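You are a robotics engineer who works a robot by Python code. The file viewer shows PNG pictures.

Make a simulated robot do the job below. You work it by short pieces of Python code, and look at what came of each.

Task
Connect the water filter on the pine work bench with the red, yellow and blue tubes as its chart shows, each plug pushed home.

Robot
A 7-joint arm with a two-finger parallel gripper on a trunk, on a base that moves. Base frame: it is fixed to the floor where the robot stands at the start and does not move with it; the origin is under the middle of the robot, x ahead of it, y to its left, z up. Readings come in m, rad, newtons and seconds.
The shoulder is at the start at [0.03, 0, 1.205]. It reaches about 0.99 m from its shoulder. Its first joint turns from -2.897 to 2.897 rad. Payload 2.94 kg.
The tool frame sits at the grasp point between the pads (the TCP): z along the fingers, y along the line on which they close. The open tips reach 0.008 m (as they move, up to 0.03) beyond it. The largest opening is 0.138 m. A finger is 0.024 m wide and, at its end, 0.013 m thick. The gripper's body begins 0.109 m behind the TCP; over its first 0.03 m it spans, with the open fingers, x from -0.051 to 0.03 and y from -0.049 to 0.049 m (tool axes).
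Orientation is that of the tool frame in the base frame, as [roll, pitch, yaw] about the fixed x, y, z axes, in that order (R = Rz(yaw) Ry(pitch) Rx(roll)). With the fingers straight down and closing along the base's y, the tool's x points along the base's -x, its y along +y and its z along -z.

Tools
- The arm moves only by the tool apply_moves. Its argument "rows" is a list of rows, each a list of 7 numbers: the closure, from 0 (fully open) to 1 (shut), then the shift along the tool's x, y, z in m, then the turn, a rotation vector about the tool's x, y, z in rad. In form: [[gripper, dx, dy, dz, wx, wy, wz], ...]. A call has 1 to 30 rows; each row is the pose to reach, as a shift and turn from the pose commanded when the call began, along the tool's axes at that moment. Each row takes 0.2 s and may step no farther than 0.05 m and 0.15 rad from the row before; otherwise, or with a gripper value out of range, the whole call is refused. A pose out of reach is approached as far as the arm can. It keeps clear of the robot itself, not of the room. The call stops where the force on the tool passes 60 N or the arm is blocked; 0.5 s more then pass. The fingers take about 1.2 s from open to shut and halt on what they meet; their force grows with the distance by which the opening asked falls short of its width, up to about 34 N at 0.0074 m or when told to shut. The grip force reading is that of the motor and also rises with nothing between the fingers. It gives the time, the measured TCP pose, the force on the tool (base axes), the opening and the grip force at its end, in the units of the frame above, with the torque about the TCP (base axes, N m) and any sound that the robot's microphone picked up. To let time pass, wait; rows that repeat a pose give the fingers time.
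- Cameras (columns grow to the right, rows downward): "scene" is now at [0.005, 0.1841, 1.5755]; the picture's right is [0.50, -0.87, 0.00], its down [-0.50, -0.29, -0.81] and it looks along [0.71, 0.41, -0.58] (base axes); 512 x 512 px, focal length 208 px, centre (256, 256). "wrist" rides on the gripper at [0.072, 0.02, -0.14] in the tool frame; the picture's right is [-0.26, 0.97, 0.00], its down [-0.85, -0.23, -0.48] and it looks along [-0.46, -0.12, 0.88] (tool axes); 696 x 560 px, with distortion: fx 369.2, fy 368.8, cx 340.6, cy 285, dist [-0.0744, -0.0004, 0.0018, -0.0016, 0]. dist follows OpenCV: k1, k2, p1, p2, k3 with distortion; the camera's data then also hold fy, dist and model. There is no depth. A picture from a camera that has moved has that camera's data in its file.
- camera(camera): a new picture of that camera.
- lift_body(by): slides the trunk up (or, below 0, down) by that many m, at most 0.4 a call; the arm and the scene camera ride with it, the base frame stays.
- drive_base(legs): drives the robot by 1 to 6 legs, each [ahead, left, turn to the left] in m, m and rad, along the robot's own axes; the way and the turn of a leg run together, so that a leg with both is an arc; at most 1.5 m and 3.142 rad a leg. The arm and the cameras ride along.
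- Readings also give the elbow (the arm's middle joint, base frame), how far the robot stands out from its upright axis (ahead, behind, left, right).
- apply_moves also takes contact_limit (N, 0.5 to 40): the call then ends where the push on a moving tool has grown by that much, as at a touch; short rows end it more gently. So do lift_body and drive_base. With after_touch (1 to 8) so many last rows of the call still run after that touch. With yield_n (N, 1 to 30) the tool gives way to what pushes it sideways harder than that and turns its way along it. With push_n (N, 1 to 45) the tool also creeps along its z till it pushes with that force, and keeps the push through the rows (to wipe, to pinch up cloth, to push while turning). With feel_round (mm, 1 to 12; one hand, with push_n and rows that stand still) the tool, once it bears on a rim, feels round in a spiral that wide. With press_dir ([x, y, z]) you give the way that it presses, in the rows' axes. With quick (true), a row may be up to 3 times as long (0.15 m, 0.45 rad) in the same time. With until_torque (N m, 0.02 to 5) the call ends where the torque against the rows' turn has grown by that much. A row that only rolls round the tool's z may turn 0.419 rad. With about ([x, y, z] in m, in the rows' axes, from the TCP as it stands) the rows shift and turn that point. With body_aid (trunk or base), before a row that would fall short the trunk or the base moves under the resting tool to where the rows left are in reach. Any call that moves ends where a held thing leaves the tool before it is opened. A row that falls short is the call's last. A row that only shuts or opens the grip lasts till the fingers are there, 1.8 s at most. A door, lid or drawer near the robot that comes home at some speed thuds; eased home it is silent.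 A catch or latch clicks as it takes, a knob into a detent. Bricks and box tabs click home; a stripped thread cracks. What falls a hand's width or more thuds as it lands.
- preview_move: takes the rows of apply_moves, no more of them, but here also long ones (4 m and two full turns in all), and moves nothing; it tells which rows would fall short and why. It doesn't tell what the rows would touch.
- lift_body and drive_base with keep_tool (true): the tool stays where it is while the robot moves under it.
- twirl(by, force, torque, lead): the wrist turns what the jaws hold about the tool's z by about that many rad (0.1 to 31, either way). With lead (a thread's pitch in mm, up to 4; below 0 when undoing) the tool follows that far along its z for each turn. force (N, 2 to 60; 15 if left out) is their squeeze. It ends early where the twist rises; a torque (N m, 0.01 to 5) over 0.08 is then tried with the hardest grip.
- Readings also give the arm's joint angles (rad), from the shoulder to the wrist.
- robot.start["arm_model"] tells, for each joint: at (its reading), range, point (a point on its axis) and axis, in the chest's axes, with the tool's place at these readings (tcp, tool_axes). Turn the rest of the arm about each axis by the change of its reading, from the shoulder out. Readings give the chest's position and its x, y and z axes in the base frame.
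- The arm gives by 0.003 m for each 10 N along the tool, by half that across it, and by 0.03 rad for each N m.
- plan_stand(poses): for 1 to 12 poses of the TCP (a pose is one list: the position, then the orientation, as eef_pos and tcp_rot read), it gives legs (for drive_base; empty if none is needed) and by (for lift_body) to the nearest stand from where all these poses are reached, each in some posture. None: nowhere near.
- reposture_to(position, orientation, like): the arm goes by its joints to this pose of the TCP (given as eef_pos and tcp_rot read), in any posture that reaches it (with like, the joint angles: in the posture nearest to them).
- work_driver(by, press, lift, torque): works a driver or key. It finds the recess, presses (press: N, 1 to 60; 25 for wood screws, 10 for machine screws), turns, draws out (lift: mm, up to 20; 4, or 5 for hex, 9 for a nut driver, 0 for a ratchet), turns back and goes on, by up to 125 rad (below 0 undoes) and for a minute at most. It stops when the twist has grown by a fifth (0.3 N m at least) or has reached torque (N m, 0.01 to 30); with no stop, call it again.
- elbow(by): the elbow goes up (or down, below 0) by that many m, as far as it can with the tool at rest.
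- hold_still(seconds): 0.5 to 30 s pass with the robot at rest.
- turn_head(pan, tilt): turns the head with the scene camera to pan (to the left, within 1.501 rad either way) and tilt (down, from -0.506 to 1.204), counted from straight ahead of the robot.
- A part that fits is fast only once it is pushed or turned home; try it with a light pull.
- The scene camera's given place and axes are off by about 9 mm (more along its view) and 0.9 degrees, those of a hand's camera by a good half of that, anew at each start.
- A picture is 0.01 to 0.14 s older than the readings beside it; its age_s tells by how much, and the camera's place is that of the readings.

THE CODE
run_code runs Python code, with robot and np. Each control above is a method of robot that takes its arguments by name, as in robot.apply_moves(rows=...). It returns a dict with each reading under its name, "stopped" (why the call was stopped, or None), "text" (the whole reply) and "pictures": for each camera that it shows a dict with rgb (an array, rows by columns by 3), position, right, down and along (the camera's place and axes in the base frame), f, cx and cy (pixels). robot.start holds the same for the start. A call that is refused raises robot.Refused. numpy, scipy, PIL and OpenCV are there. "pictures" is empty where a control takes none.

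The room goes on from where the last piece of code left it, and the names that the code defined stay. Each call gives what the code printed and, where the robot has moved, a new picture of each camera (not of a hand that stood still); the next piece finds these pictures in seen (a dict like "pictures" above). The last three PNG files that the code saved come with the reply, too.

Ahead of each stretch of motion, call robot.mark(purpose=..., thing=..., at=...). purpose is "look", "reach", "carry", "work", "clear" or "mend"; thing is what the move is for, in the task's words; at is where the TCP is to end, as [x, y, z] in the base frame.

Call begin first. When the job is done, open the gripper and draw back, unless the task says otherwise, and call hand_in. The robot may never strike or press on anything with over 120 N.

Request:
begin()

```text
The code runs in /workdir/runs/start0.
time: 0.0
eef_pos: [0.3035, 0.3092, 1.2922]
tcp_rot: [-3.142, 0.001, 3.141]
force: [0.9, -0.2, 0.3]
wrist_torque: [0.01, 0.01, 0.0]
finger_gap: 0.138
grasp_force: 0.0
joint angles: [-0.977, 0.073, -0.14, 1.588, 0.01, 1.482, 0.836]
elbow: [0.0662, 0.0476, 1.5612]
trunk travel left (down, up): [-0.425, 0.029]
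robot x, y, heading: [0.0005, 0.0002, -0.004]
stands out: [0.354, 0.283, 0.401, 0.283]
chest position: [0.0009, -0.0003, 1.2051]
chest axes: [[1.0, 0.0, 0.0], [0.0, 1.0, 0.0], [0.0, 0.0, 1.0]]
head pan, tilt: [0.524, 0.62]
at 0 s; pictures: scene, wrist
```

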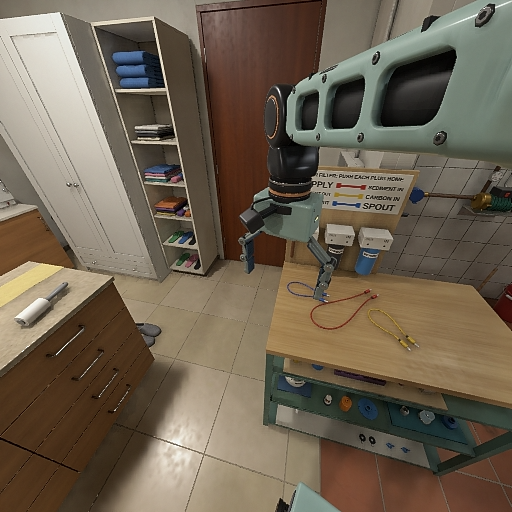

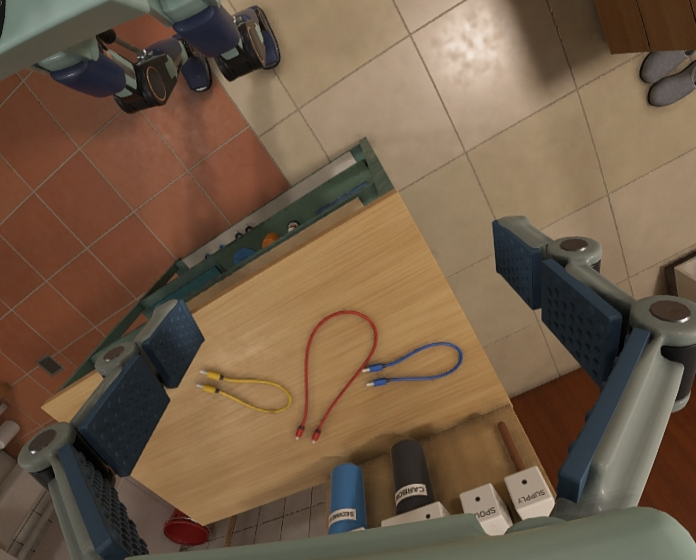

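```python
from PIL import Image
import cv2, json
s=robot.start
for k,v in s.items():
    if k not in('pictures','text'): print(k, v)
for n,p in s['pictures'].items():
    print(n,{k:v for k,v in p.items() if k!='rgb'})
def up(p,box,sc,name):
    im=Image.fromarray(p['rgb'] if isinstance(p,dict) else p).crop(box)
    im=im.resize((int(im.width*sc),int(im.height*sc)),Image.LANCZOS); im.save(name)
up(s['pictures']['scene'],(260,140,460,380),5,'a.png')
up(s['pictures']['wrist'],(180,290,580,560),3,'b.png')
```

```text
stopped None
time 0.0
eef_pos [0.3035, 0.3092, 1.2922]
tcp_rot [-3.142, 0.001, 3.141]
force [0.9, -0.2, 0.3]
wrist_torque [0.01, 0.01, 0.0]
finger_gap 0.138
grasp_force 0.0
joint angles [-0.977, 0.073, -0.14, 1.588, 0.01, 1.482, 0.836]
elbow [0.0662, 0.0476, 1.5612]
trunk travel left (down, up) [-0.425, 0.029]
robot x, y, heading [0.0005, 0.0002, -0.004]
stands out [0.354, 0.283, 0.401, 0.283]
chest position [0.0009, -0.0003, 1.2051]
chest axes [[1.0, 0.0, 0.0], [0.0, 1.0, 0.0], [0.0, 0.0, 1.0]]
head pan, tilt [0.524, 0.62]
arm_model {'at': [-0.97738, 0.07278, -0.1405, 1.58773, 0.01012, 1.48144, 0.83601], 'range': [[-2.86234, 2.86234], [-1.46608, 2.05949], [-2.56563, 2.56563], [0.03491, 2.56563], [-2.86234, 2.86234], [-2.00713, 2.00713], [-3.00197, 3.00197]], 'point': [[0.03, 0.0, -0.14], [0.03, 0.0, 0.0], [0.0344, 0.0065, 0.1077], [0.0675, 0.047, 0.3566], [0.144, 0.1323, 0.3807], [0.3029, 0.3083, 0.3596], [0.3029, 0.3083, 0.2896]], 'axis': [[0.0, 0.0, -1.0], [-0.8291, 0.5591, 0.0], [0.0406, 0.0603, 0.9974], [-0.7429, 0.6694, -0.0102], [0.6674, 0.7394, -0.0888], [-0.7423, 0.6701, 0.0], [0.0003, 0.0003, -1.0]], 'slides': [False, False, False, False, False, False, False], 'tcp': [0.303, 0.3084, 0.0876], 'tool_axes': [[-1.0, -0.0004, -0.0003], [-0.0004, 1.0, 0.0003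], [0.0003, 0.0003, -1.0]]}
scene {'position': array([0.005 , 0.1841, 1.5755]), 'right': array([ 0.5002, -0.8659,  0.    ]), 'down': array([-0.5027, -0.2904, -0.8142]), 'along': array([ 0.7051,  0.4073, -0.5805]), 'f': 208.0, 'cx': 256.0, 'cy': 256.0, 'age_s': 0.106}
wrist {'position': array([0.2309, 0.3276, 1.4327]), 'right': array([ 2.630e-01,  9.648e-01, -2.000e-04]), 'down': array([ 0.848 , -0.2311,  0.477 ]), 'along': array([ 0.4602, -0.1256, -0.8789]), 'f': 369.2, 'cx': 340.6, 'cy': 285.0, 'fy': 368.8, 'dist': array([-0.0744, -0.0004,  0.0018, -0.0016,  0.    ]), 'model': 'radial', 'age_s': 0.103}
at 0 s; pictures: a.png, b.png
```

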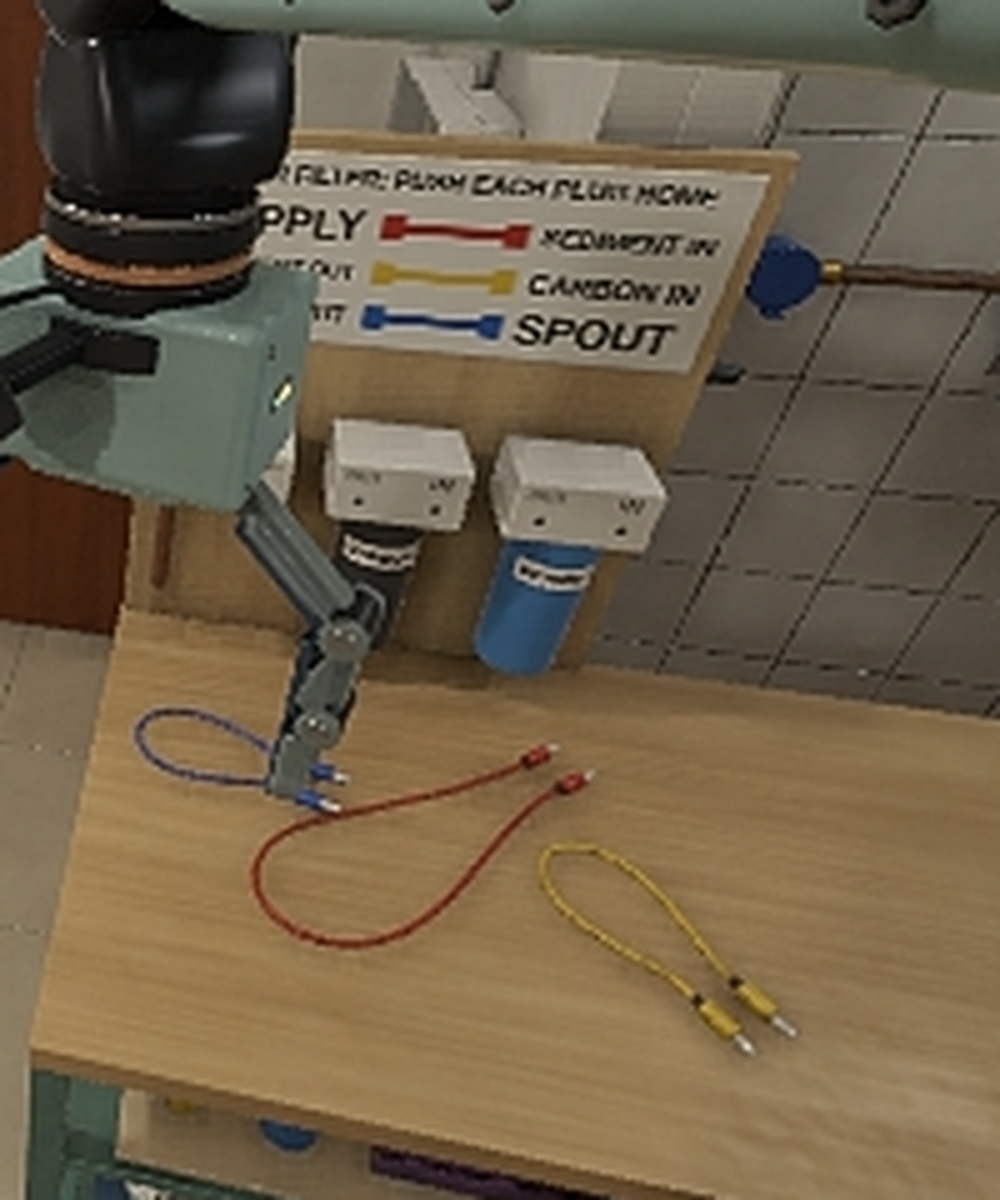

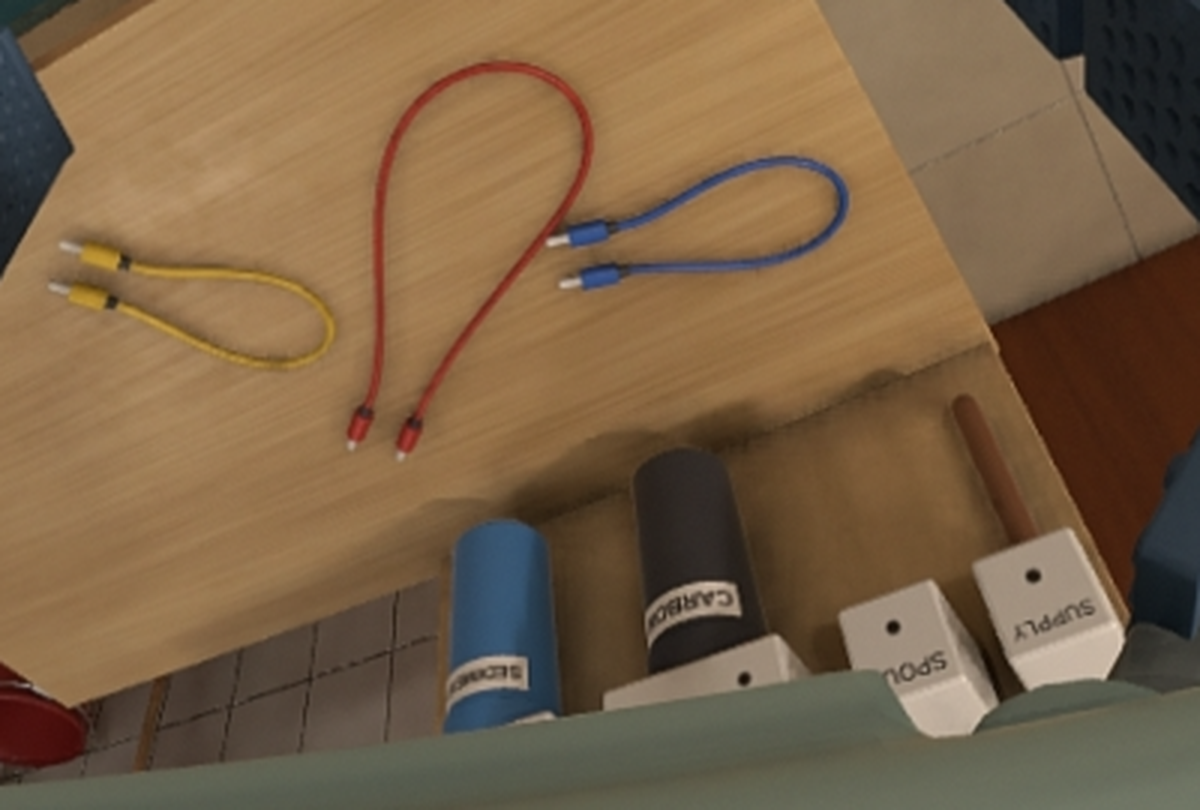

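```python
from scipy.spatial.transform import Rotation as Rot
np.set_printoptions(precision=4,suppress=True,linewidth=150)
def ray(p,u,v):
    if 'dist' in p:
        K=np.array([[p['f'],0,p['cx']],[0,p['fy'],p['cy']],[0,0,1]])
        x,y=cv2.undistortPointsIter(np.array([[[u,v]]],float),K,np.array(p['dist']),None,None,(3,50,1e-9))[0,0]
    else: x,y=(u-p['cx'])/p['f'],(v-p['cy'])/p['f']
    d=np.array(p['along'])+x*np.array(p['right'])+y*np.array(p['down'])
    return np.array(p['position']),d/np.linalg.norm(d)
def proj(p,X):
    X=np.atleast_2d(X)-p['position']
    c=np.stack([X@p['right'],X@p['down'],X@p['along']],1)
    if 'dist' in p:
        K=np.array([[p['f'],0,p['cx']],[0,p['fy'],p['cy']],[0,0,1]])
        return cv2.projectPoints(c,np.zeros(3),np.zeros(3),K,np.array(p['dist']))[0][:,0]
    return np.stack([p['cx']+p['f']*c[:,0]/c[:,2],p['cy']+p['f']*c[:,1]/c[:,2]],1)
def tri(rs):
    A=np.zeros((3,3));b=np.zeros(3)
    for o,d in rs:
        M=np.eye(3)-np.outer(d,d);A+=M;b+=M@o
    X=np.linalg.solve(A,b)
    return X,[float(np.linalg.norm(np.cross(X-o,d))) for o,d in rs]
def onz(p,u,v,z):
    o,d=ray(p,u,v);return o+d*(z-o[2])/d[2]
S0=s['pictures']['scene'];W0=s['pictures']['wrist']
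sa=lambda x,y:(260+x/5-.5,140+y/5-.5)
wb=lambda x,y:(180+x/3-.5,290+y/3-.5)
pairs={'r1':((537,757),(408,437)),'r2':((573,783),(360,425)),'y1':((756,1000),(88,296)),'y2':((718,1018),(102,256)),'b1':((320,802),(588,234)),
'r1t':((555,748),(401,458)),'y1t':((795,1033),(50,287)),'y2t':((753,1052),(61,245)),'b1t':((340,808),(548,241)),'b2t':((349,778),(560,285)),
'bbl':((122,607),(996,345)),'carbout':((358,501),(744,679))}
for k,(a,b) in pairs.items():
    print(k,*tri([ray(S0,*sa(*a)),ray(W0,*wb(*b))]))
print('fl corner',tri([ray(S0,*sa(30,1045)),ray(W0,398,190)]))
```

```text
r1 [0.9203 0.0777 0.8369] [0.0007801903290189288, 0.0007801903290189678]
r2 [0.9025 0.043  0.8333] [0.0002713716488433722, 0.0002713716488435949]
y1 [ 0.7118 -0.1012  0.8423] [0.00036519143446816284, 0.000365191434468138]
y2 [ 0.6809 -0.0761  0.8403] [0.0007264735232874892, 0.0007264735232876462]
b1 [0.8032 0.2538 0.7829] [0.003028909293199278, 0.0030289092931988985]
r1t [0.9474 0.0631 0.8333] [0.000784550499732836, 0.0007845504997325777]
y1t [ 0.7013 -0.1291  0.8358] [0.00018090902047080643, 0.0001809090204704786]
y2t [ 0.6622 -0.0988  0.8415] [0.0001248953795711655, 0.00012489537957146245]
b1t [0.7598 0.2308 0.8293] [0.0017127950594328695, 0.0017127950594328434]
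b2t [0.7897 0.2319 0.8427] [0.0009966168327481323, 0.000996616832748204]
bbl [1.0021 0.5564 0.7902] [0.000954756518629031, 0.0009547565186284706]
carbout [0.9315 0.3018 1.0592] [0.0010788943720317205, 0.0010788943720314913]
fl corner (array([0.4023, 0.3762, 0.8289]), [0.003786192204634217, 0.0037861922046341615])
at 0 s; pictures: none, as the robot has not moved
```

```python
zt=0.83
for nm,(u,v) in {'FL':(398,190),'BL':(511,405),'FR':(41,408),'BR':(205,525),'boardR':(326,482),'boardL':(510,405)}.items(): print(nm,onz(W0,u,v,zt))
for nm,(u,v) in {'FL':sa(30,1045),'BL':sa(122,607),'Fr':(511,401),'BR':(474,285),'boardR':sa(580,667)}.items(): print(nm,onz(S0,u,v,zt))
for nm,(x,y) in {'y1':(88,296),'y1t':(50,287),'y1c':(113,302),'y2':(102,256),'y2t':(61,245),'y2c':(126,263),'yb':(333,325),'r1':(408,437),'r1t':(401,458),'r2':(360,425),'r2t':(351,450),'rb':(500,65),'b1':(588,234),'b1t':(548,241),'b2':(600,276),'b2t':(560,285),'bb':(845,200)}.items(): print(nm,onz(W0,*wb(x,y),zt+.007))
up(S0,(300,210,410,290),10,'a.png')
```

```text
FL [0.3998 0.3792 0.83  ]
BL [0.957  0.5409 0.83  ]
FR [ 0.6833 -0.5547  0.83  ]
BR [ 1.2448 -0.3787  0.83  ]
boardR [1.1182 0.0454 0.83  ]
boardL [0.9563 0.5385 0.83  ]
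FL [0.4039 0.3728 0.83  ]
BL [0.9502 0.5375 0.83  ]
Fr [ 0.6335 -0.3722  0.83  ]
BR [ 1.2503 -0.3967  0.83  ]
boardR [1.1021 0.0529 0.83  ]
y1 [ 0.7157 -0.1047  0.837 ]
y1t [ 0.7006 -0.1283  0.837 ]
y1c [ 0.7258 -0.0892  0.837 ]
y2 [ 0.6826 -0.0778  0.837 ]
y2t [ 0.6657 -0.1022  0.837 ]
y2c [ 0.6931 -0.0637  0.837 ]
yb [0.7886 0.0604 0.837 ]
r1 [0.9213 0.0773 0.837 ]
r1t [0.9442 0.0643 0.837 ]
r2 [0.898  0.0449 0.837 ]
r2t [0.9245 0.0283 0.837 ]
rb [0.6005 0.2378 0.837 ]
b1 [0.7523 0.2614 0.837 ]
b1t [0.751  0.2329 0.837 ]
b2 [0.793  0.2612 0.837 ]
b2t [0.7938 0.2315 0.837 ]
bb [0.7708 0.44   0.837 ]
at 0 s; pictures: a.png
```

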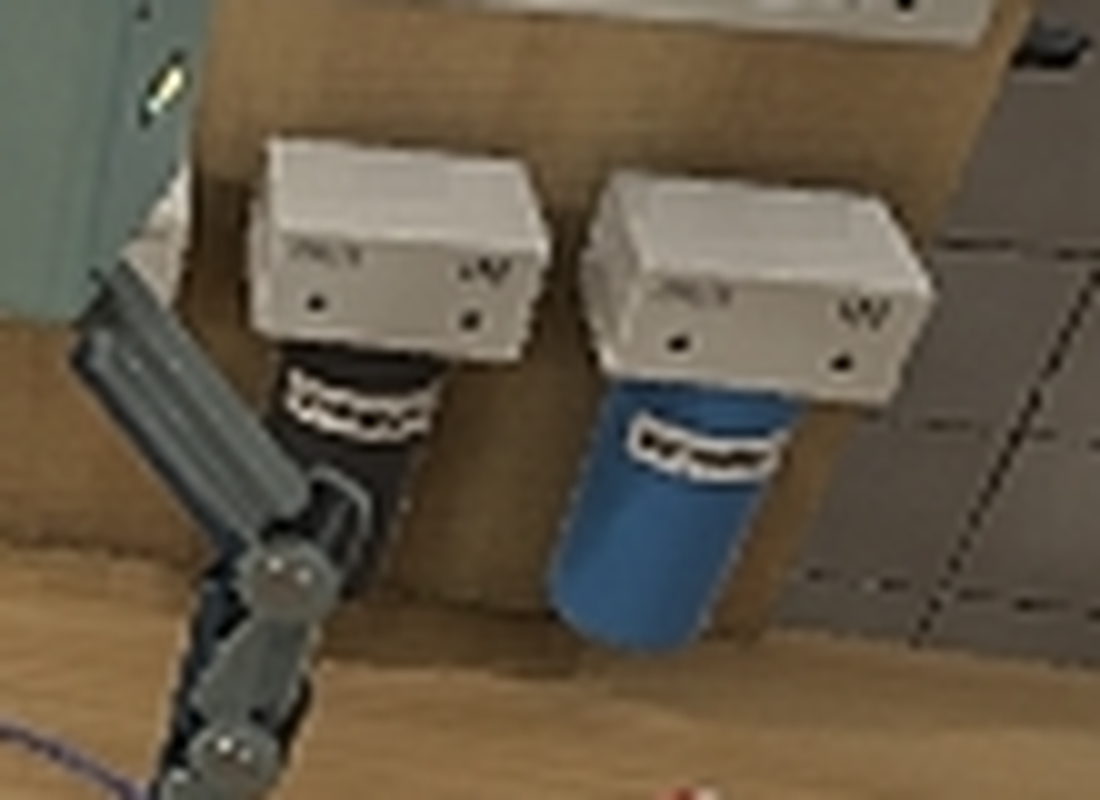

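```python
YAW=np.radians(16.7)
nb=np.array([np.cos(YAW),np.sin(YAW),0]);lb=np.array([-np.sin(YAW),np.cos(YAW),0]);Z=np.array([0,0,1.])
def ab(X): return np.array([X@nb,X@lb,X[2]])
def fromab(a,b,z): return a*nb+b*lb+z*Z
def Rof(psi,th):
    h=np.array([np.cos(psi),np.sin(psi),0])
    z=np.sin(th)*h-np.cos(th)*Z; x=-(np.cos(th)*h+np.sin(th)*Z)
    return np.stack([x,np.cross(z,x),z],1)
def rpy(R): return Rot.from_matrix(R).as_euler('xyz')
def Rm(e): return Rot.from_euler('xyz',e).as_matrix()
def ona(p,u,v,a):
    o,d=ray(p,u,v);return o+d*(a-o@nb)/(d@nb)
for nm,(x,y) in {'cout':(317,302),'cin':(470,320),'sout':(680,343),'sin':(842,361)}.items(): print(nm,ab(ona(S0,300+x/10-.5,210+y/10-.5,0.979)))
for nm,(x,y) in {'spout':(893,627),'supply':(1033,575),'cout':(744,679)}.items(): print(nm,ab(ona(W0,*wb(x,y),0.979)),ab(onz(W0,*wb(x,y),1.059)))
th=np.radians(22)
poses=[list(fromab(0.96,b,1.085))+list(rpy(Rof(YAW,th))) for b in(0.21,0,-0.22)]
for X,ps in(([0.92,0.077,0.86],-30),([0.70,-0.09,0.86],-123),([0.79,0.26,0.86],-90)):
    poses.append(X+list(rpy(Rof(np.radians(ps),th))))
r=robot.plan_stand(poses=[[float(v) for v in p] for p in poses]);print(r['text'])
```

```text
cout [0.979  0.0208 1.058 ]
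cin [ 0.979  -0.0491  1.0578]
sout [ 0.979  -0.1419  1.0583]
sin [ 0.979  -0.2113  1.0586]
spout [0.979  0.1186 1.0602] [0.9812 0.1182 1.059 ]
supply [0.979  0.2051 1.0596] [0.9801 0.205  1.059 ]
cout [0.979  0.0215 1.0604] [0.9816 0.0207 1.059 ]
legs: None
by: None
at 0 s; pictures: scene, wrist
```

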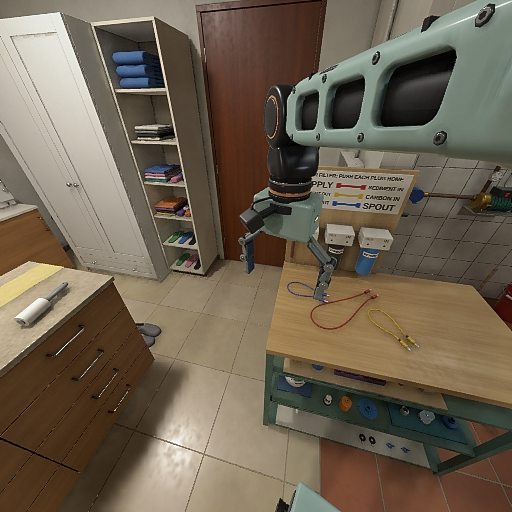

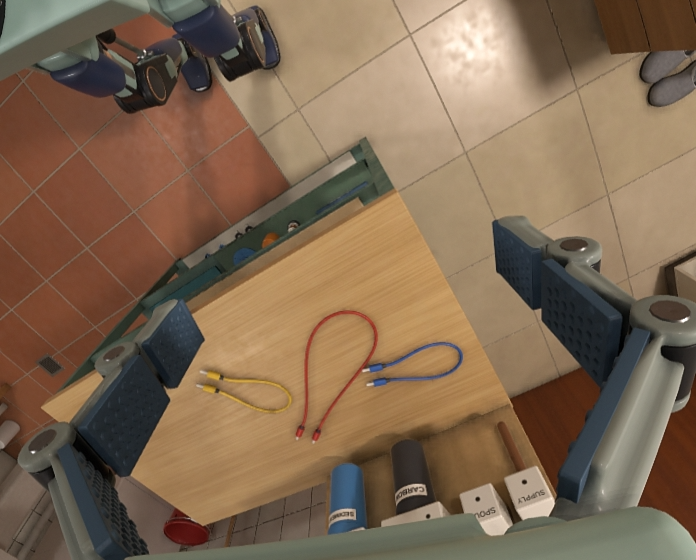

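```python
for p in poses:
    r=robot.plan_stand(poses=[[float(v) for v in p]]);print(np.round(p,3),r['text'].replace('\n',' | '))
AM=s['arm_model']
q0=np.array(AM['at']);PT=np.array(AM['point']);AX=np.array(AM['axis']);AX/=np.linalg.norm(AX,axis=1)[:,None]
RNG=np.array(AM['range']);T0p=np.array(AM['tcp']);T0R=np.array(AM['tool_axes']).T
def fk(q,full=False):
    R=np.eye(3);t=np.zeros(3);pts=[]
    for i in range(7):
        pts.append(R@PT[i]+t)
        Ri=Rot.from_rotvec(AX[i]*(q[i]-q0[i])).as_matrix()
        t=t+R@(PT[i]-Ri@PT[i]);R=R@Ri
    if full: return R@T0p+t,R@T0R,np.array(pts)
    return R@T0p+t,R@T0R
from scipy.optimize import least_squares
def ik(P,R,chest,head,qs,w=0.01):
    Rc=Rot.from_euler('z',head).as_matrix()
    p=Rc.T@(np.array(P)-chest);Rr=Rc.T@R
    def f(q):
        a,b=fk(q);return np.r_[(a-p)*10,Rot.from_matrix(b@Rr.T).as_rotvec()*2,w*(q-qs)]
    r=least_squares(f,np.clip(qs,RNG[:,0]+1e-3,RNG[:,1]-1e-3),bounds=(RNG[:,0],RNG[:,1]))
    return r.x,np.linalg.norm(r.fun[:3])/10,np.linalg.norm(r.fun[3:6])/2
for a in (0.15,0.18):
  for p in poses:
    print(a,*ik(p[:3],Rm(p[3:]),fromab(a,0,1.205),YAW,np.array([0,0.5,0,1.2,0,1.0,0])))
```

```text
[ 0.859  0.477  1.085 -3.142  0.384 -2.85 ] legs: [[0.225, 0.675, 0.0]] | by: 0.0
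[ 0.92   0.276  1.085 -3.142  0.384 -2.85 ] legs: [[0.15, 0.15, 0.0]] | by: 0.0
[ 0.983  0.065  1.085 -3.142  0.384 -2.85 ] legs: [[0.225, -0.15, 0.0]] | by: 0.0
[ 0.92   0.077  0.86  -3.142  0.384  2.618] legs: [[0.225, -0.15, 0.0]] | by: -0.1
[ 0.7   -0.09   0.86   3.142  0.384  0.995] legs: [[0.15, 0.0, 0.0]] | by: -0.1
[0.79  0.26  0.86  3.142 0.384 1.571] legs: [[0.3, 0.675, 0.0]] | by: 0.0
0.15 [-0.3053  1.2923 -0.0548  0.1949 -0.061   1.2666  0.3063] 0.0031405206492896636 0.020911445740729905
0.15 [ 0.0002  1.0353 -0.      0.696  -0.0001  1.0264 -0.0001] 8.819602968713186e-06 5.83760992171669e-05
0.15 [ 0.3192  1.294   0.0578  0.1942  0.0627  1.26   -0.3201] 0.004224888305531882 0.02808860264298981
0.15 [ 0.048   1.2892 -0.303   0.8917  0.0636  0.6787  0.6802] 4.949919927622164e-06 3.7065062001857063e-05
0.15 [-0.0208  1.1853 -0.6793  1.3705  0.3651  0.9346  1.842 ] 3.506629422000947e-06 6.492272675412098e-05
0.15 [-0.2913  1.4233 -0.3977  0.6176  0.0572  1.3013  2.0342] 1.5677992009274197e-05 0.00012800189419754504
0.18 [-0.3338  1.0546 -0.0634  0.6598 -0.0693  1.0627  0.3352] 9.976200763785276e-06 6.897084307068199e-05
0.18 [ 0.0002  0.8967 -0.      0.96   -0.      0.901  -0.0001] 2.9776237567357437e-06 1.5869772406150433e-05
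0.18 [ 0.3475  1.0748  0.0654  0.6205  0.0712  1.0834 -0.3486] 1.1624491832758642e-05 8.040466296682284e-05
0.18 [ 0.0125  1.2009 -0.3349  1.1011  0.1132  0.5655  0.6374] 2.7170167047243114e-06 3.531618876404367e-05
0.18 [-0.0542  1.1507 -0.7118  1.5019  0.4087  0.8629  1.7784] 3.1605331543942602e-06 6.415143427023058e-05
0.18 [-0.3857  1.3107 -0.4817  0.9088  0.1408  1.1541  1.9985] 7.07505109325247e-06 8.040487853947367e-05
at 0 s; pictures: scene, wrist
```

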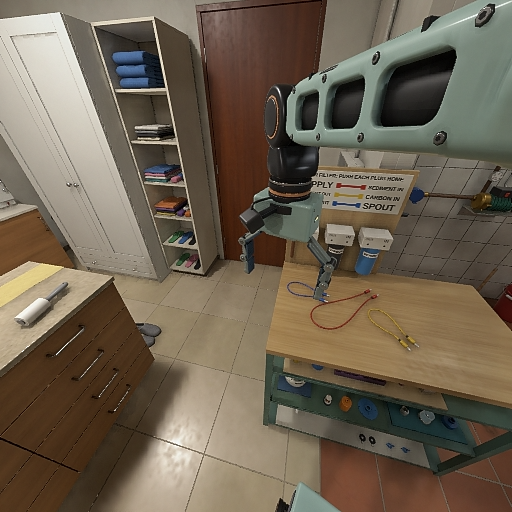

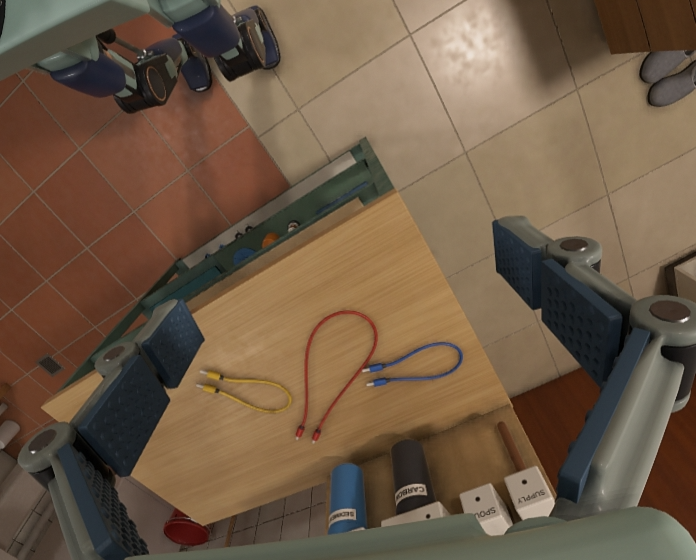

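```python
robot.mark(purpose="reach",thing="red tube",at=[0.373,0.435,1.292])
r=robot.drive_base(legs=[[0.178,0.0264,0.2955]]);print(r['text'])
robot.mark(purpose="look",thing="chart of the water filter",at=[float(v) for v in r['eef_pos']])
r=robot.turn_head(pan=-0.15,tilt=0.62);print(r['text'])
```

```text
time: 2.9
eef_pos: [0.3725, 0.4352, 1.2926]
tcp_rot: [-3.141, 0.0, -2.848]
force: [-0.5, 0.5, 0.0]
wrist_torque: [0.04, 0.0, 0.0]
finger_gap: 0.138
grasp_force: 0.0
joint angles: [-0.749, 0.073, 0.103, 1.588, -0.007, 1.482, 0.853]
elbow: [0.2243, 0.1127, 1.5589]
trunk travel left (down, up): [-0.425, 0.029]
robot x, y, heading: [0.17, 0.0495, 0.294]
stands out: [0.354, 0.283, 0.401, 0.283]
chest position: [0.1708, 0.0519, 1.2036]
chest axes: [[0.9574, 0.2886, -0.0002], [-0.2886, 0.9574, -0.0001], [0.0002, 0.0001, 1.0]]
head pan, tilt: [0.524, 0.62]
time: 4.6
eef_pos: [0.3727, 0.4354, 1.2927]
tcp_rot: [-3.141, 0.0, -2.848]
force: [1.0, -0.4, -0.1]
wrist_torque: [0.0, 0.0, 0.03]
finger_gap: 0.138
grasp_force: 0.0
joint angles: [-0.749, 0.073, 0.103, 1.588, -0.007, 1.482, 0.853]
elbow: [0.2292, 0.1116, 1.5586]
trunk travel left (down, up): [-0.425, 0.029]
robot x, y, heading: [0.1718, 0.0535, 0.295]
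stands out: [0.354, 0.283, 0.401, 0.283]
chest position: [0.1712, 0.0519, 1.2036]
chest axes: [[0.9573, 0.289, 0.0], [-0.289, 0.9573, 0.0], [0.0, 0.0, 1.0]]
head pan, tilt: [-0.15, 0.62]
at 5 s; pictures: scene, wrist
```

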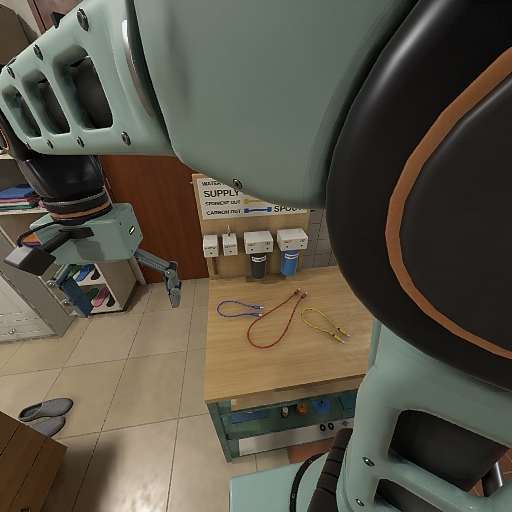

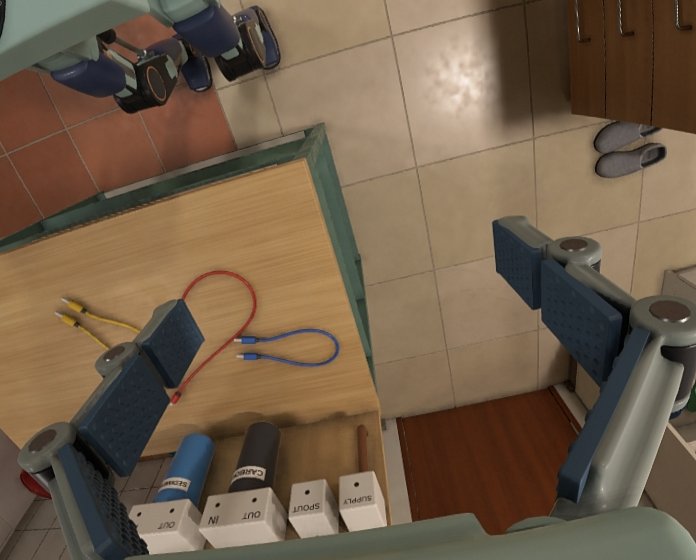

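```python
S1=seen['scene'];W1=seen['wrist']
print({k:v for k,v in S1.items() if k!='rgb'});print({k:v for k,v in W1.items() if k!='rgb'})
up(S1,(185,165,365,365),6,'a.png')
up(W1,(110,410,410,560),4,'b.png')
up(W1,(40,250,360,420),4,'c.png')
```

```text
{'position': array([0.1536, 0.1722, 1.5755]), 'right': array([ 0.1418, -0.9899,  0.    ]), 'down': array([-0.5747, -0.0823, -0.8142]), 'along': array([ 0.806 ,  0.1154, -0.5806]), 'f': 208.0, 'cx': 256.0, 'cy': 256.0, 'age_s': 0.106}
{'position': array([0.299 , 0.4319, 1.432 ]), 'right': array([-0.0289,  0.9996,  0.0002]), 'down': array([0.8786, 0.0253, 0.4769]), 'along': array([ 0.4767,  0.0139, -0.8789]), 'f': 369.2, 'cx': 340.6, 'cy': 285.0, 'fy': 368.8, 'dist': array([-0.0744, -0.0004,  0.0018, -0.0016,  0.    ]), 'model': 'radial', 'age_s': 0.104}
at 5 s; pictures: a.png, b.png, c.png
```

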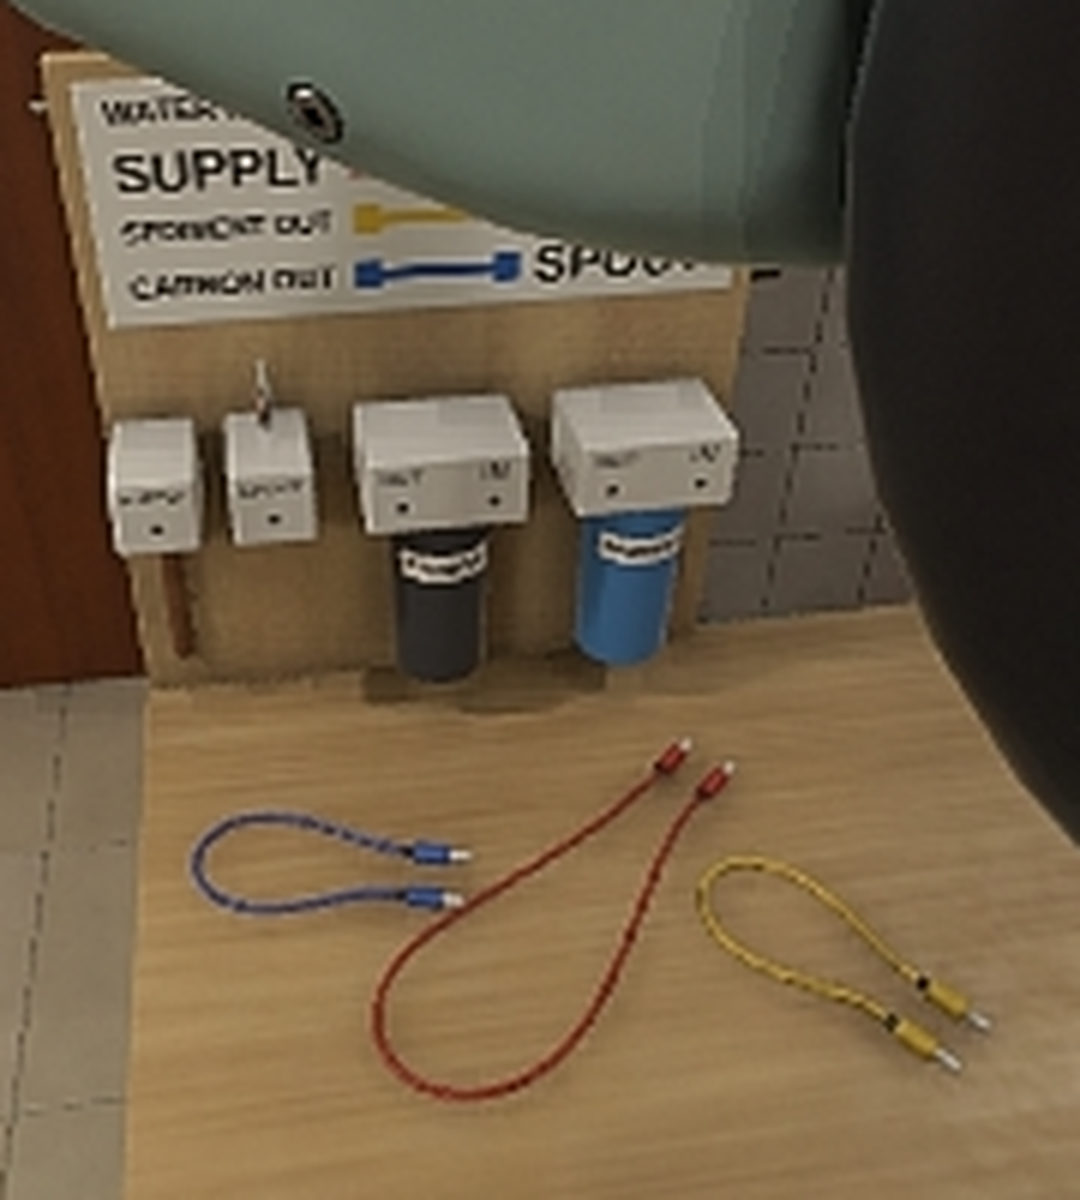

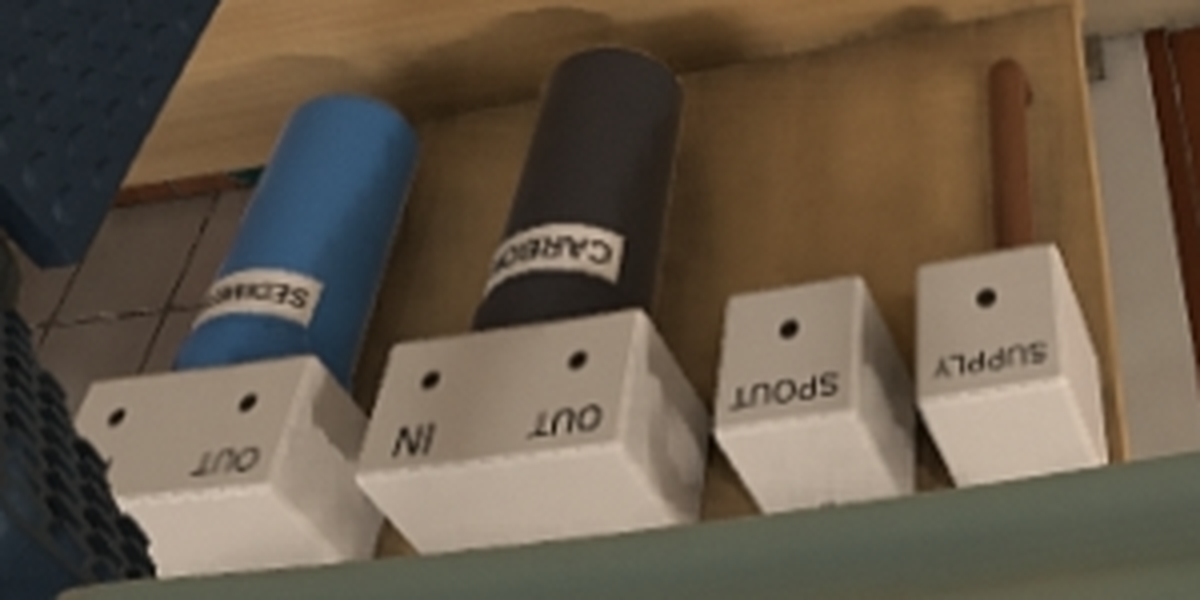

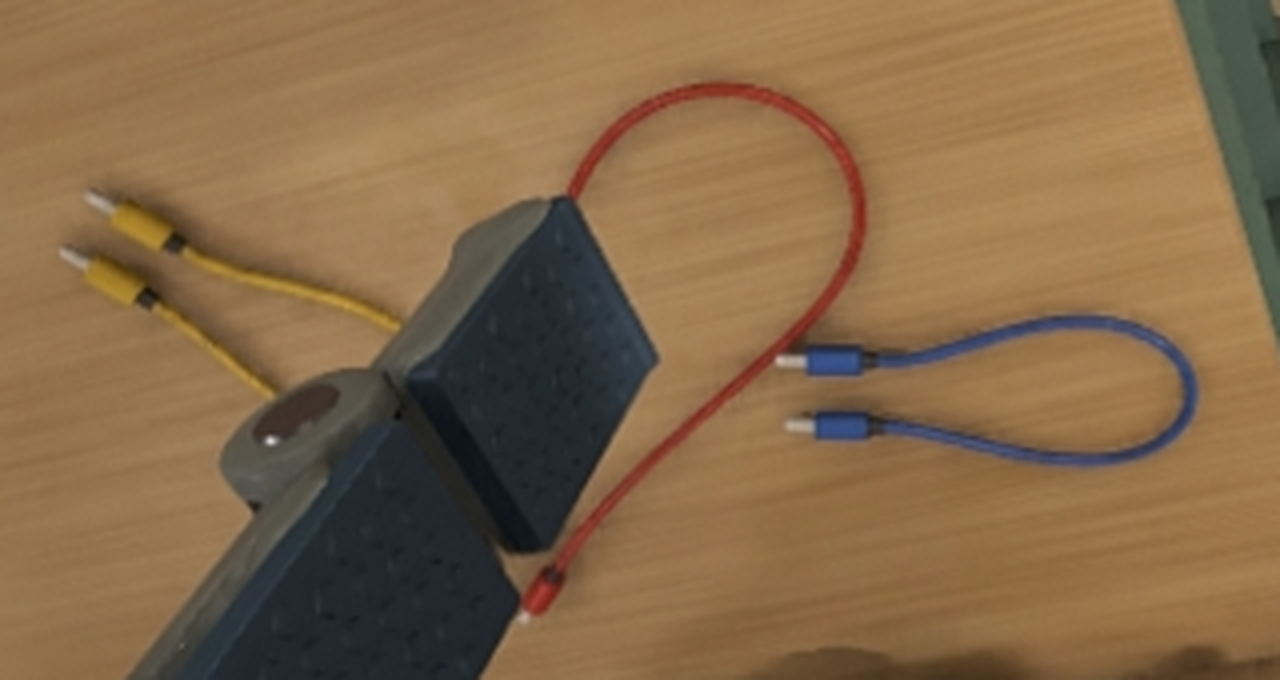

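```python
from scipy.interpolate import CubicSpline, PchipInterpolator
from scipy.spatial.transform import RotationSpline, Slerp
LAST=r
VIEWS={'W0':dict(W0,P=np.array(s['eef_pos']),R=Rm(s['tcp_rot'])),'W1':dict(W1,P=np.array(r['eef_pos']),R=Rm(r['tcp_rot']))}
GR=0.0
def cur(): return np.array(LAST['eef_pos']),Rm(LAST['tcp_rot'])
def Rrel(psi_deg,th_deg): return Rof(YAW+np.radians(psi_deg),np.radians(th_deg))
def path(wps,step=0.035,rstep=0.11,ease=True,base=None):
    # wps: list of (P,R,grip); smooth path through them, as rows
    P0,R0=base if base is not None else cur()
    Ps=np.array([P0]+[w[0] for w in wps]);Rs=[R0]+[w[1] for w in wps];Gs=[GR]+[w[2] for w in wps]
    t=[0]
    for i in range(1,len(Ps)):
        t.append(t[-1]+max(np.linalg.norm(Ps[i]-Ps[i-1])/step,np.linalg.norm(Rot.from_matrix(Rs[i-1].T@Rs[i]).as_rotvec())/rstep,0.3))
    t=np.array(t);fp=PchipInterpolator(t,Ps) if len(t)>2 else (lambda u:Ps[0]+(Ps[1]-Ps[0])*u/t[1])
    fr=Slerp(t,Rot.from_matrix(Rs))
    n=int(np.ceil(t[-1]))+(1 if ease else 0)
    while True:
        w=np.ones(n)
        if ease and n>=3: w[0]=0.55;w[-1]=0.45
        u=np.minimum(np.cumsum(w)/w.sum()*t[-1],t[-1])
        rows=[];ok=True;pp=P0;pr=R0
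        for x in u:
            P=fp(x);R=fr(x).as_matrix()
            if np.linalg.norm(P-pp)>0.049 or np.linalg.norm(Rot.from_matrix(pr.T@R).as_rotvec())>0.145: ok=False
            pp,pr=P,R
            rows.append([float(np.interp(x,t,Gs))]+[float(v) for v in R0.T@(P-P0)]+[float(v) for v in Rot.from_matrix(R0.T@R).as_rotvec()])
        if ok: return rows
        n+=1
def show(r):
    P=np.array(r['eef_pos']);R=Rm(r['tcp_rot'])
    h=np.cross(R[:,1],Z)
    print('t',r['time'],'ab',ab(P),'psi %.2f tilt %.2f roll %.2f'%(np.degrees(np.arctan2(h[1],h[0])-YAW),np.degrees(np.arctan2(R[:,2]@h,-R[2,2])),np.degrees(np.arcsin(R[2,1]))),'F(ab)',ab(np.array(r['force'])),'T',r['wrist_torque'],'gap',r['finger_gap'],'gf',r['grasp_force'],'stopped',r['stopped'])
    print('  q',r['joint angles'],'trunk',r['trunk travel left (down, up)'])
    known=('time','eef_pos','tcp_rot','force:','wrist_torque','finger_gap','grasp_force','joint angles','elbow','trunk','robot x','stands out','chest','head pan')
    for l in r['text'].split('\n'):
        if not l.startswith(known): print('  >',l)
def do(rows,**kw):
    global LAST,GR
    r=robot.apply_moves(rows=rows,**kw);LAST=r;GR=rows[-1][0];show(r);return r
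def snap(name):
    r=robot.camera(camera='wrist');p=r['pictures']['wrist']
    P,R=cur();VIEWS[name]=dict(p,P=P,R=R);return VIEWS[name]
def mark(purpose,thing,P): robot.mark(purpose=purpose,thing=thing,at=[float(v) for v in P])
V1=fromab(0.73,0.07,1.14)
rows=path([(V1,Rrel(-12,26),0.0)])
print(len(rows),robot.preview_move(rows=rows)['text'])
mark('reach','red tube plug',V1)
r=do(rows);print(r['pictures'].keys())
v=snap('V1')
```

```text
12 every row is in reach
t 7.6 ab [0.7317 0.0715 1.1363] psi -11.75 tilt 26.18 roll -0.03 F(ab) [ 0.3352  0.4214 -0.7   ] T [-0.01, -0.01, -0.04] gap 0.138 gf 0.1 stopped None
  q [-0.393, 0.208, -0.187, 1.965, -0.269, 0.572, 0.623] trunk [-0.425, 0.029]
  > joints allow a turn about the tool's z of: [3.491, -3.84]
dict_keys([])
at 8 s; pictures: scene, wrist
```

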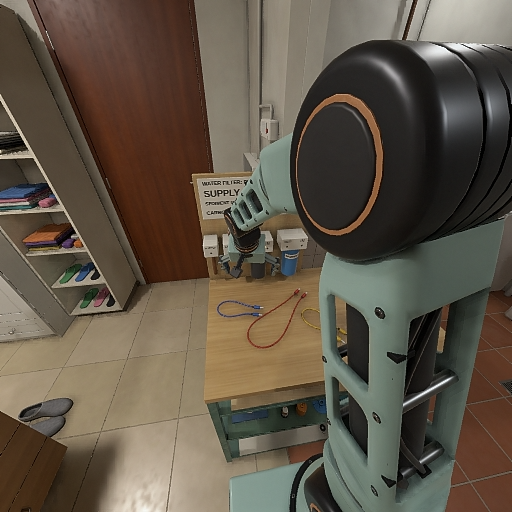

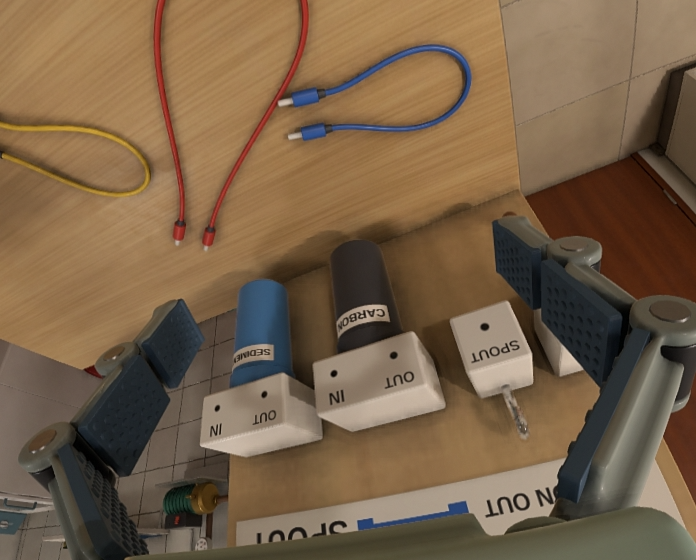

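```python
def hole(p,u,v,rad=7):
    g=p['rgb'].astype(float).mean(2)
    for it in range(2):
        u0,v0=int(round(u)),int(round(v))
        w=g[v0-rad:v0+rad+1,u0-rad:u0+rad+1]
        yy,xx=np.mgrid[-rad:rad+1,-rad:rad+1];rr=np.hypot(xx,yy)
        bg=np.median(w[(rr>rad-1.5)&(rr<=rad+.5)]);mn=w[rr<=rad].min()
        m=np.clip((bg-w)/(bg-mn)*1.5-0.25,0,1)*(rr<=rad)
        u,v=u0+(m*xx).sum()/m.sum(),v0+(m*yy).sum()/m.sum()
    return np.array([u,v]),np.sqrt(m.sum()/np.pi)*2
OBS={}
def addh(view,name,u,v,rad=7):
    c,d=hole(VIEWS[view],u,v,rad);OBS.setdefault(name,{})[view]=c;print(view,name,c,round(d,1))
for n,(u,v) in {'sin':(217,408),'sout':(264,394),'cin':(333,373),'cout':(394,355),'spout':(485,327)}.items(): addh('V1',n,u,v)
for n,(x,y) in {'sin':(116,416),'sout':(248,402),'cin':(430,379),'cout':(577,359),'spout':(789,328),'supply':(987,297)}.items(): addh('W1',n,110+x/4-.5,410+y/4-.5,5)
for n,(x,y) in {'spout':(893,627),'supply':(1033,575),'cout':(744,679)}.items(): addh('W0',n,*wb(x,y),5)
for n,o in OBS.items():
    if len(o)>1:
        X,e=tri([ray(VIEWS[k],*c) for k,c in o.items()]);print(n,ab(X),np.array(e)*1000)
v=VIEWS['V1']
up(v,(160,205,230,260),14,'a.png');up(v,(270,80,345,150),12,'b.png')
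for k,p in VIEWS.items(): print(k,p['R'].T@(p['position']-p['P']),p['R'].T@p['along'],p['R'].T@p['right'])
```

```text
V1 sin [216.8577 407.8457] 5.4
V1 sout [263.8148 394.1323] 5.9
V1 cin [333.4653 373.1737] 6.5
V1 cout [393.2689 354.9073] 7.2
V1 spout [484.2697 326.4647] 7.9
W1 sin [138.7027 513.9114] 3.6
W1 sout [171.5253 510.2236] 3.9
W1 cin [217.2037 504.6062] 4.0
W1 cout [253.9764 499.6101] 4.1
W1 spout [306.7844 491.8422] 4.3
W1 supply [356.0879 484.0284] 4.5
W0 spout [477.2413 498.6765] 4.4
W0 supply [523.9554 481.55  ] 4.6
W0 cout [427.8651 516.9907] 4.8
sin [ 0.9583 -0.1988  1.0728] [1.5945 1.5945]
sout [ 0.9638 -0.134   1.0698] [1.1049 1.1049]
cin [ 0.9634 -0.0421  1.0699] [0.269 0.269]
cout [0.9603 0.0287 1.072 ] [0.7329 0.4361 1.1469]
spout [0.9555 0.124  1.0739] [0.6135 0.5624 0.7806]
supply [0.9614 0.2061 1.0703] [0.1407 0.1407]
W0 [ 0.0725  0.0184 -0.1406] [-0.4594 -0.1257  0.8793] [-0.2624  0.965   0.0009]
W1 [ 0.0716  0.0179 -0.1393] [-0.4603 -0.1241  0.879 ] [-0.2616  0.9652 -0.0008]
V1 [ 0.072   0.0172 -0.1421] [-0.4578 -0.1257  0.8801] [-0.2636  0.9646  0.0007]
at 8 s; pictures: a.png, b.png
```

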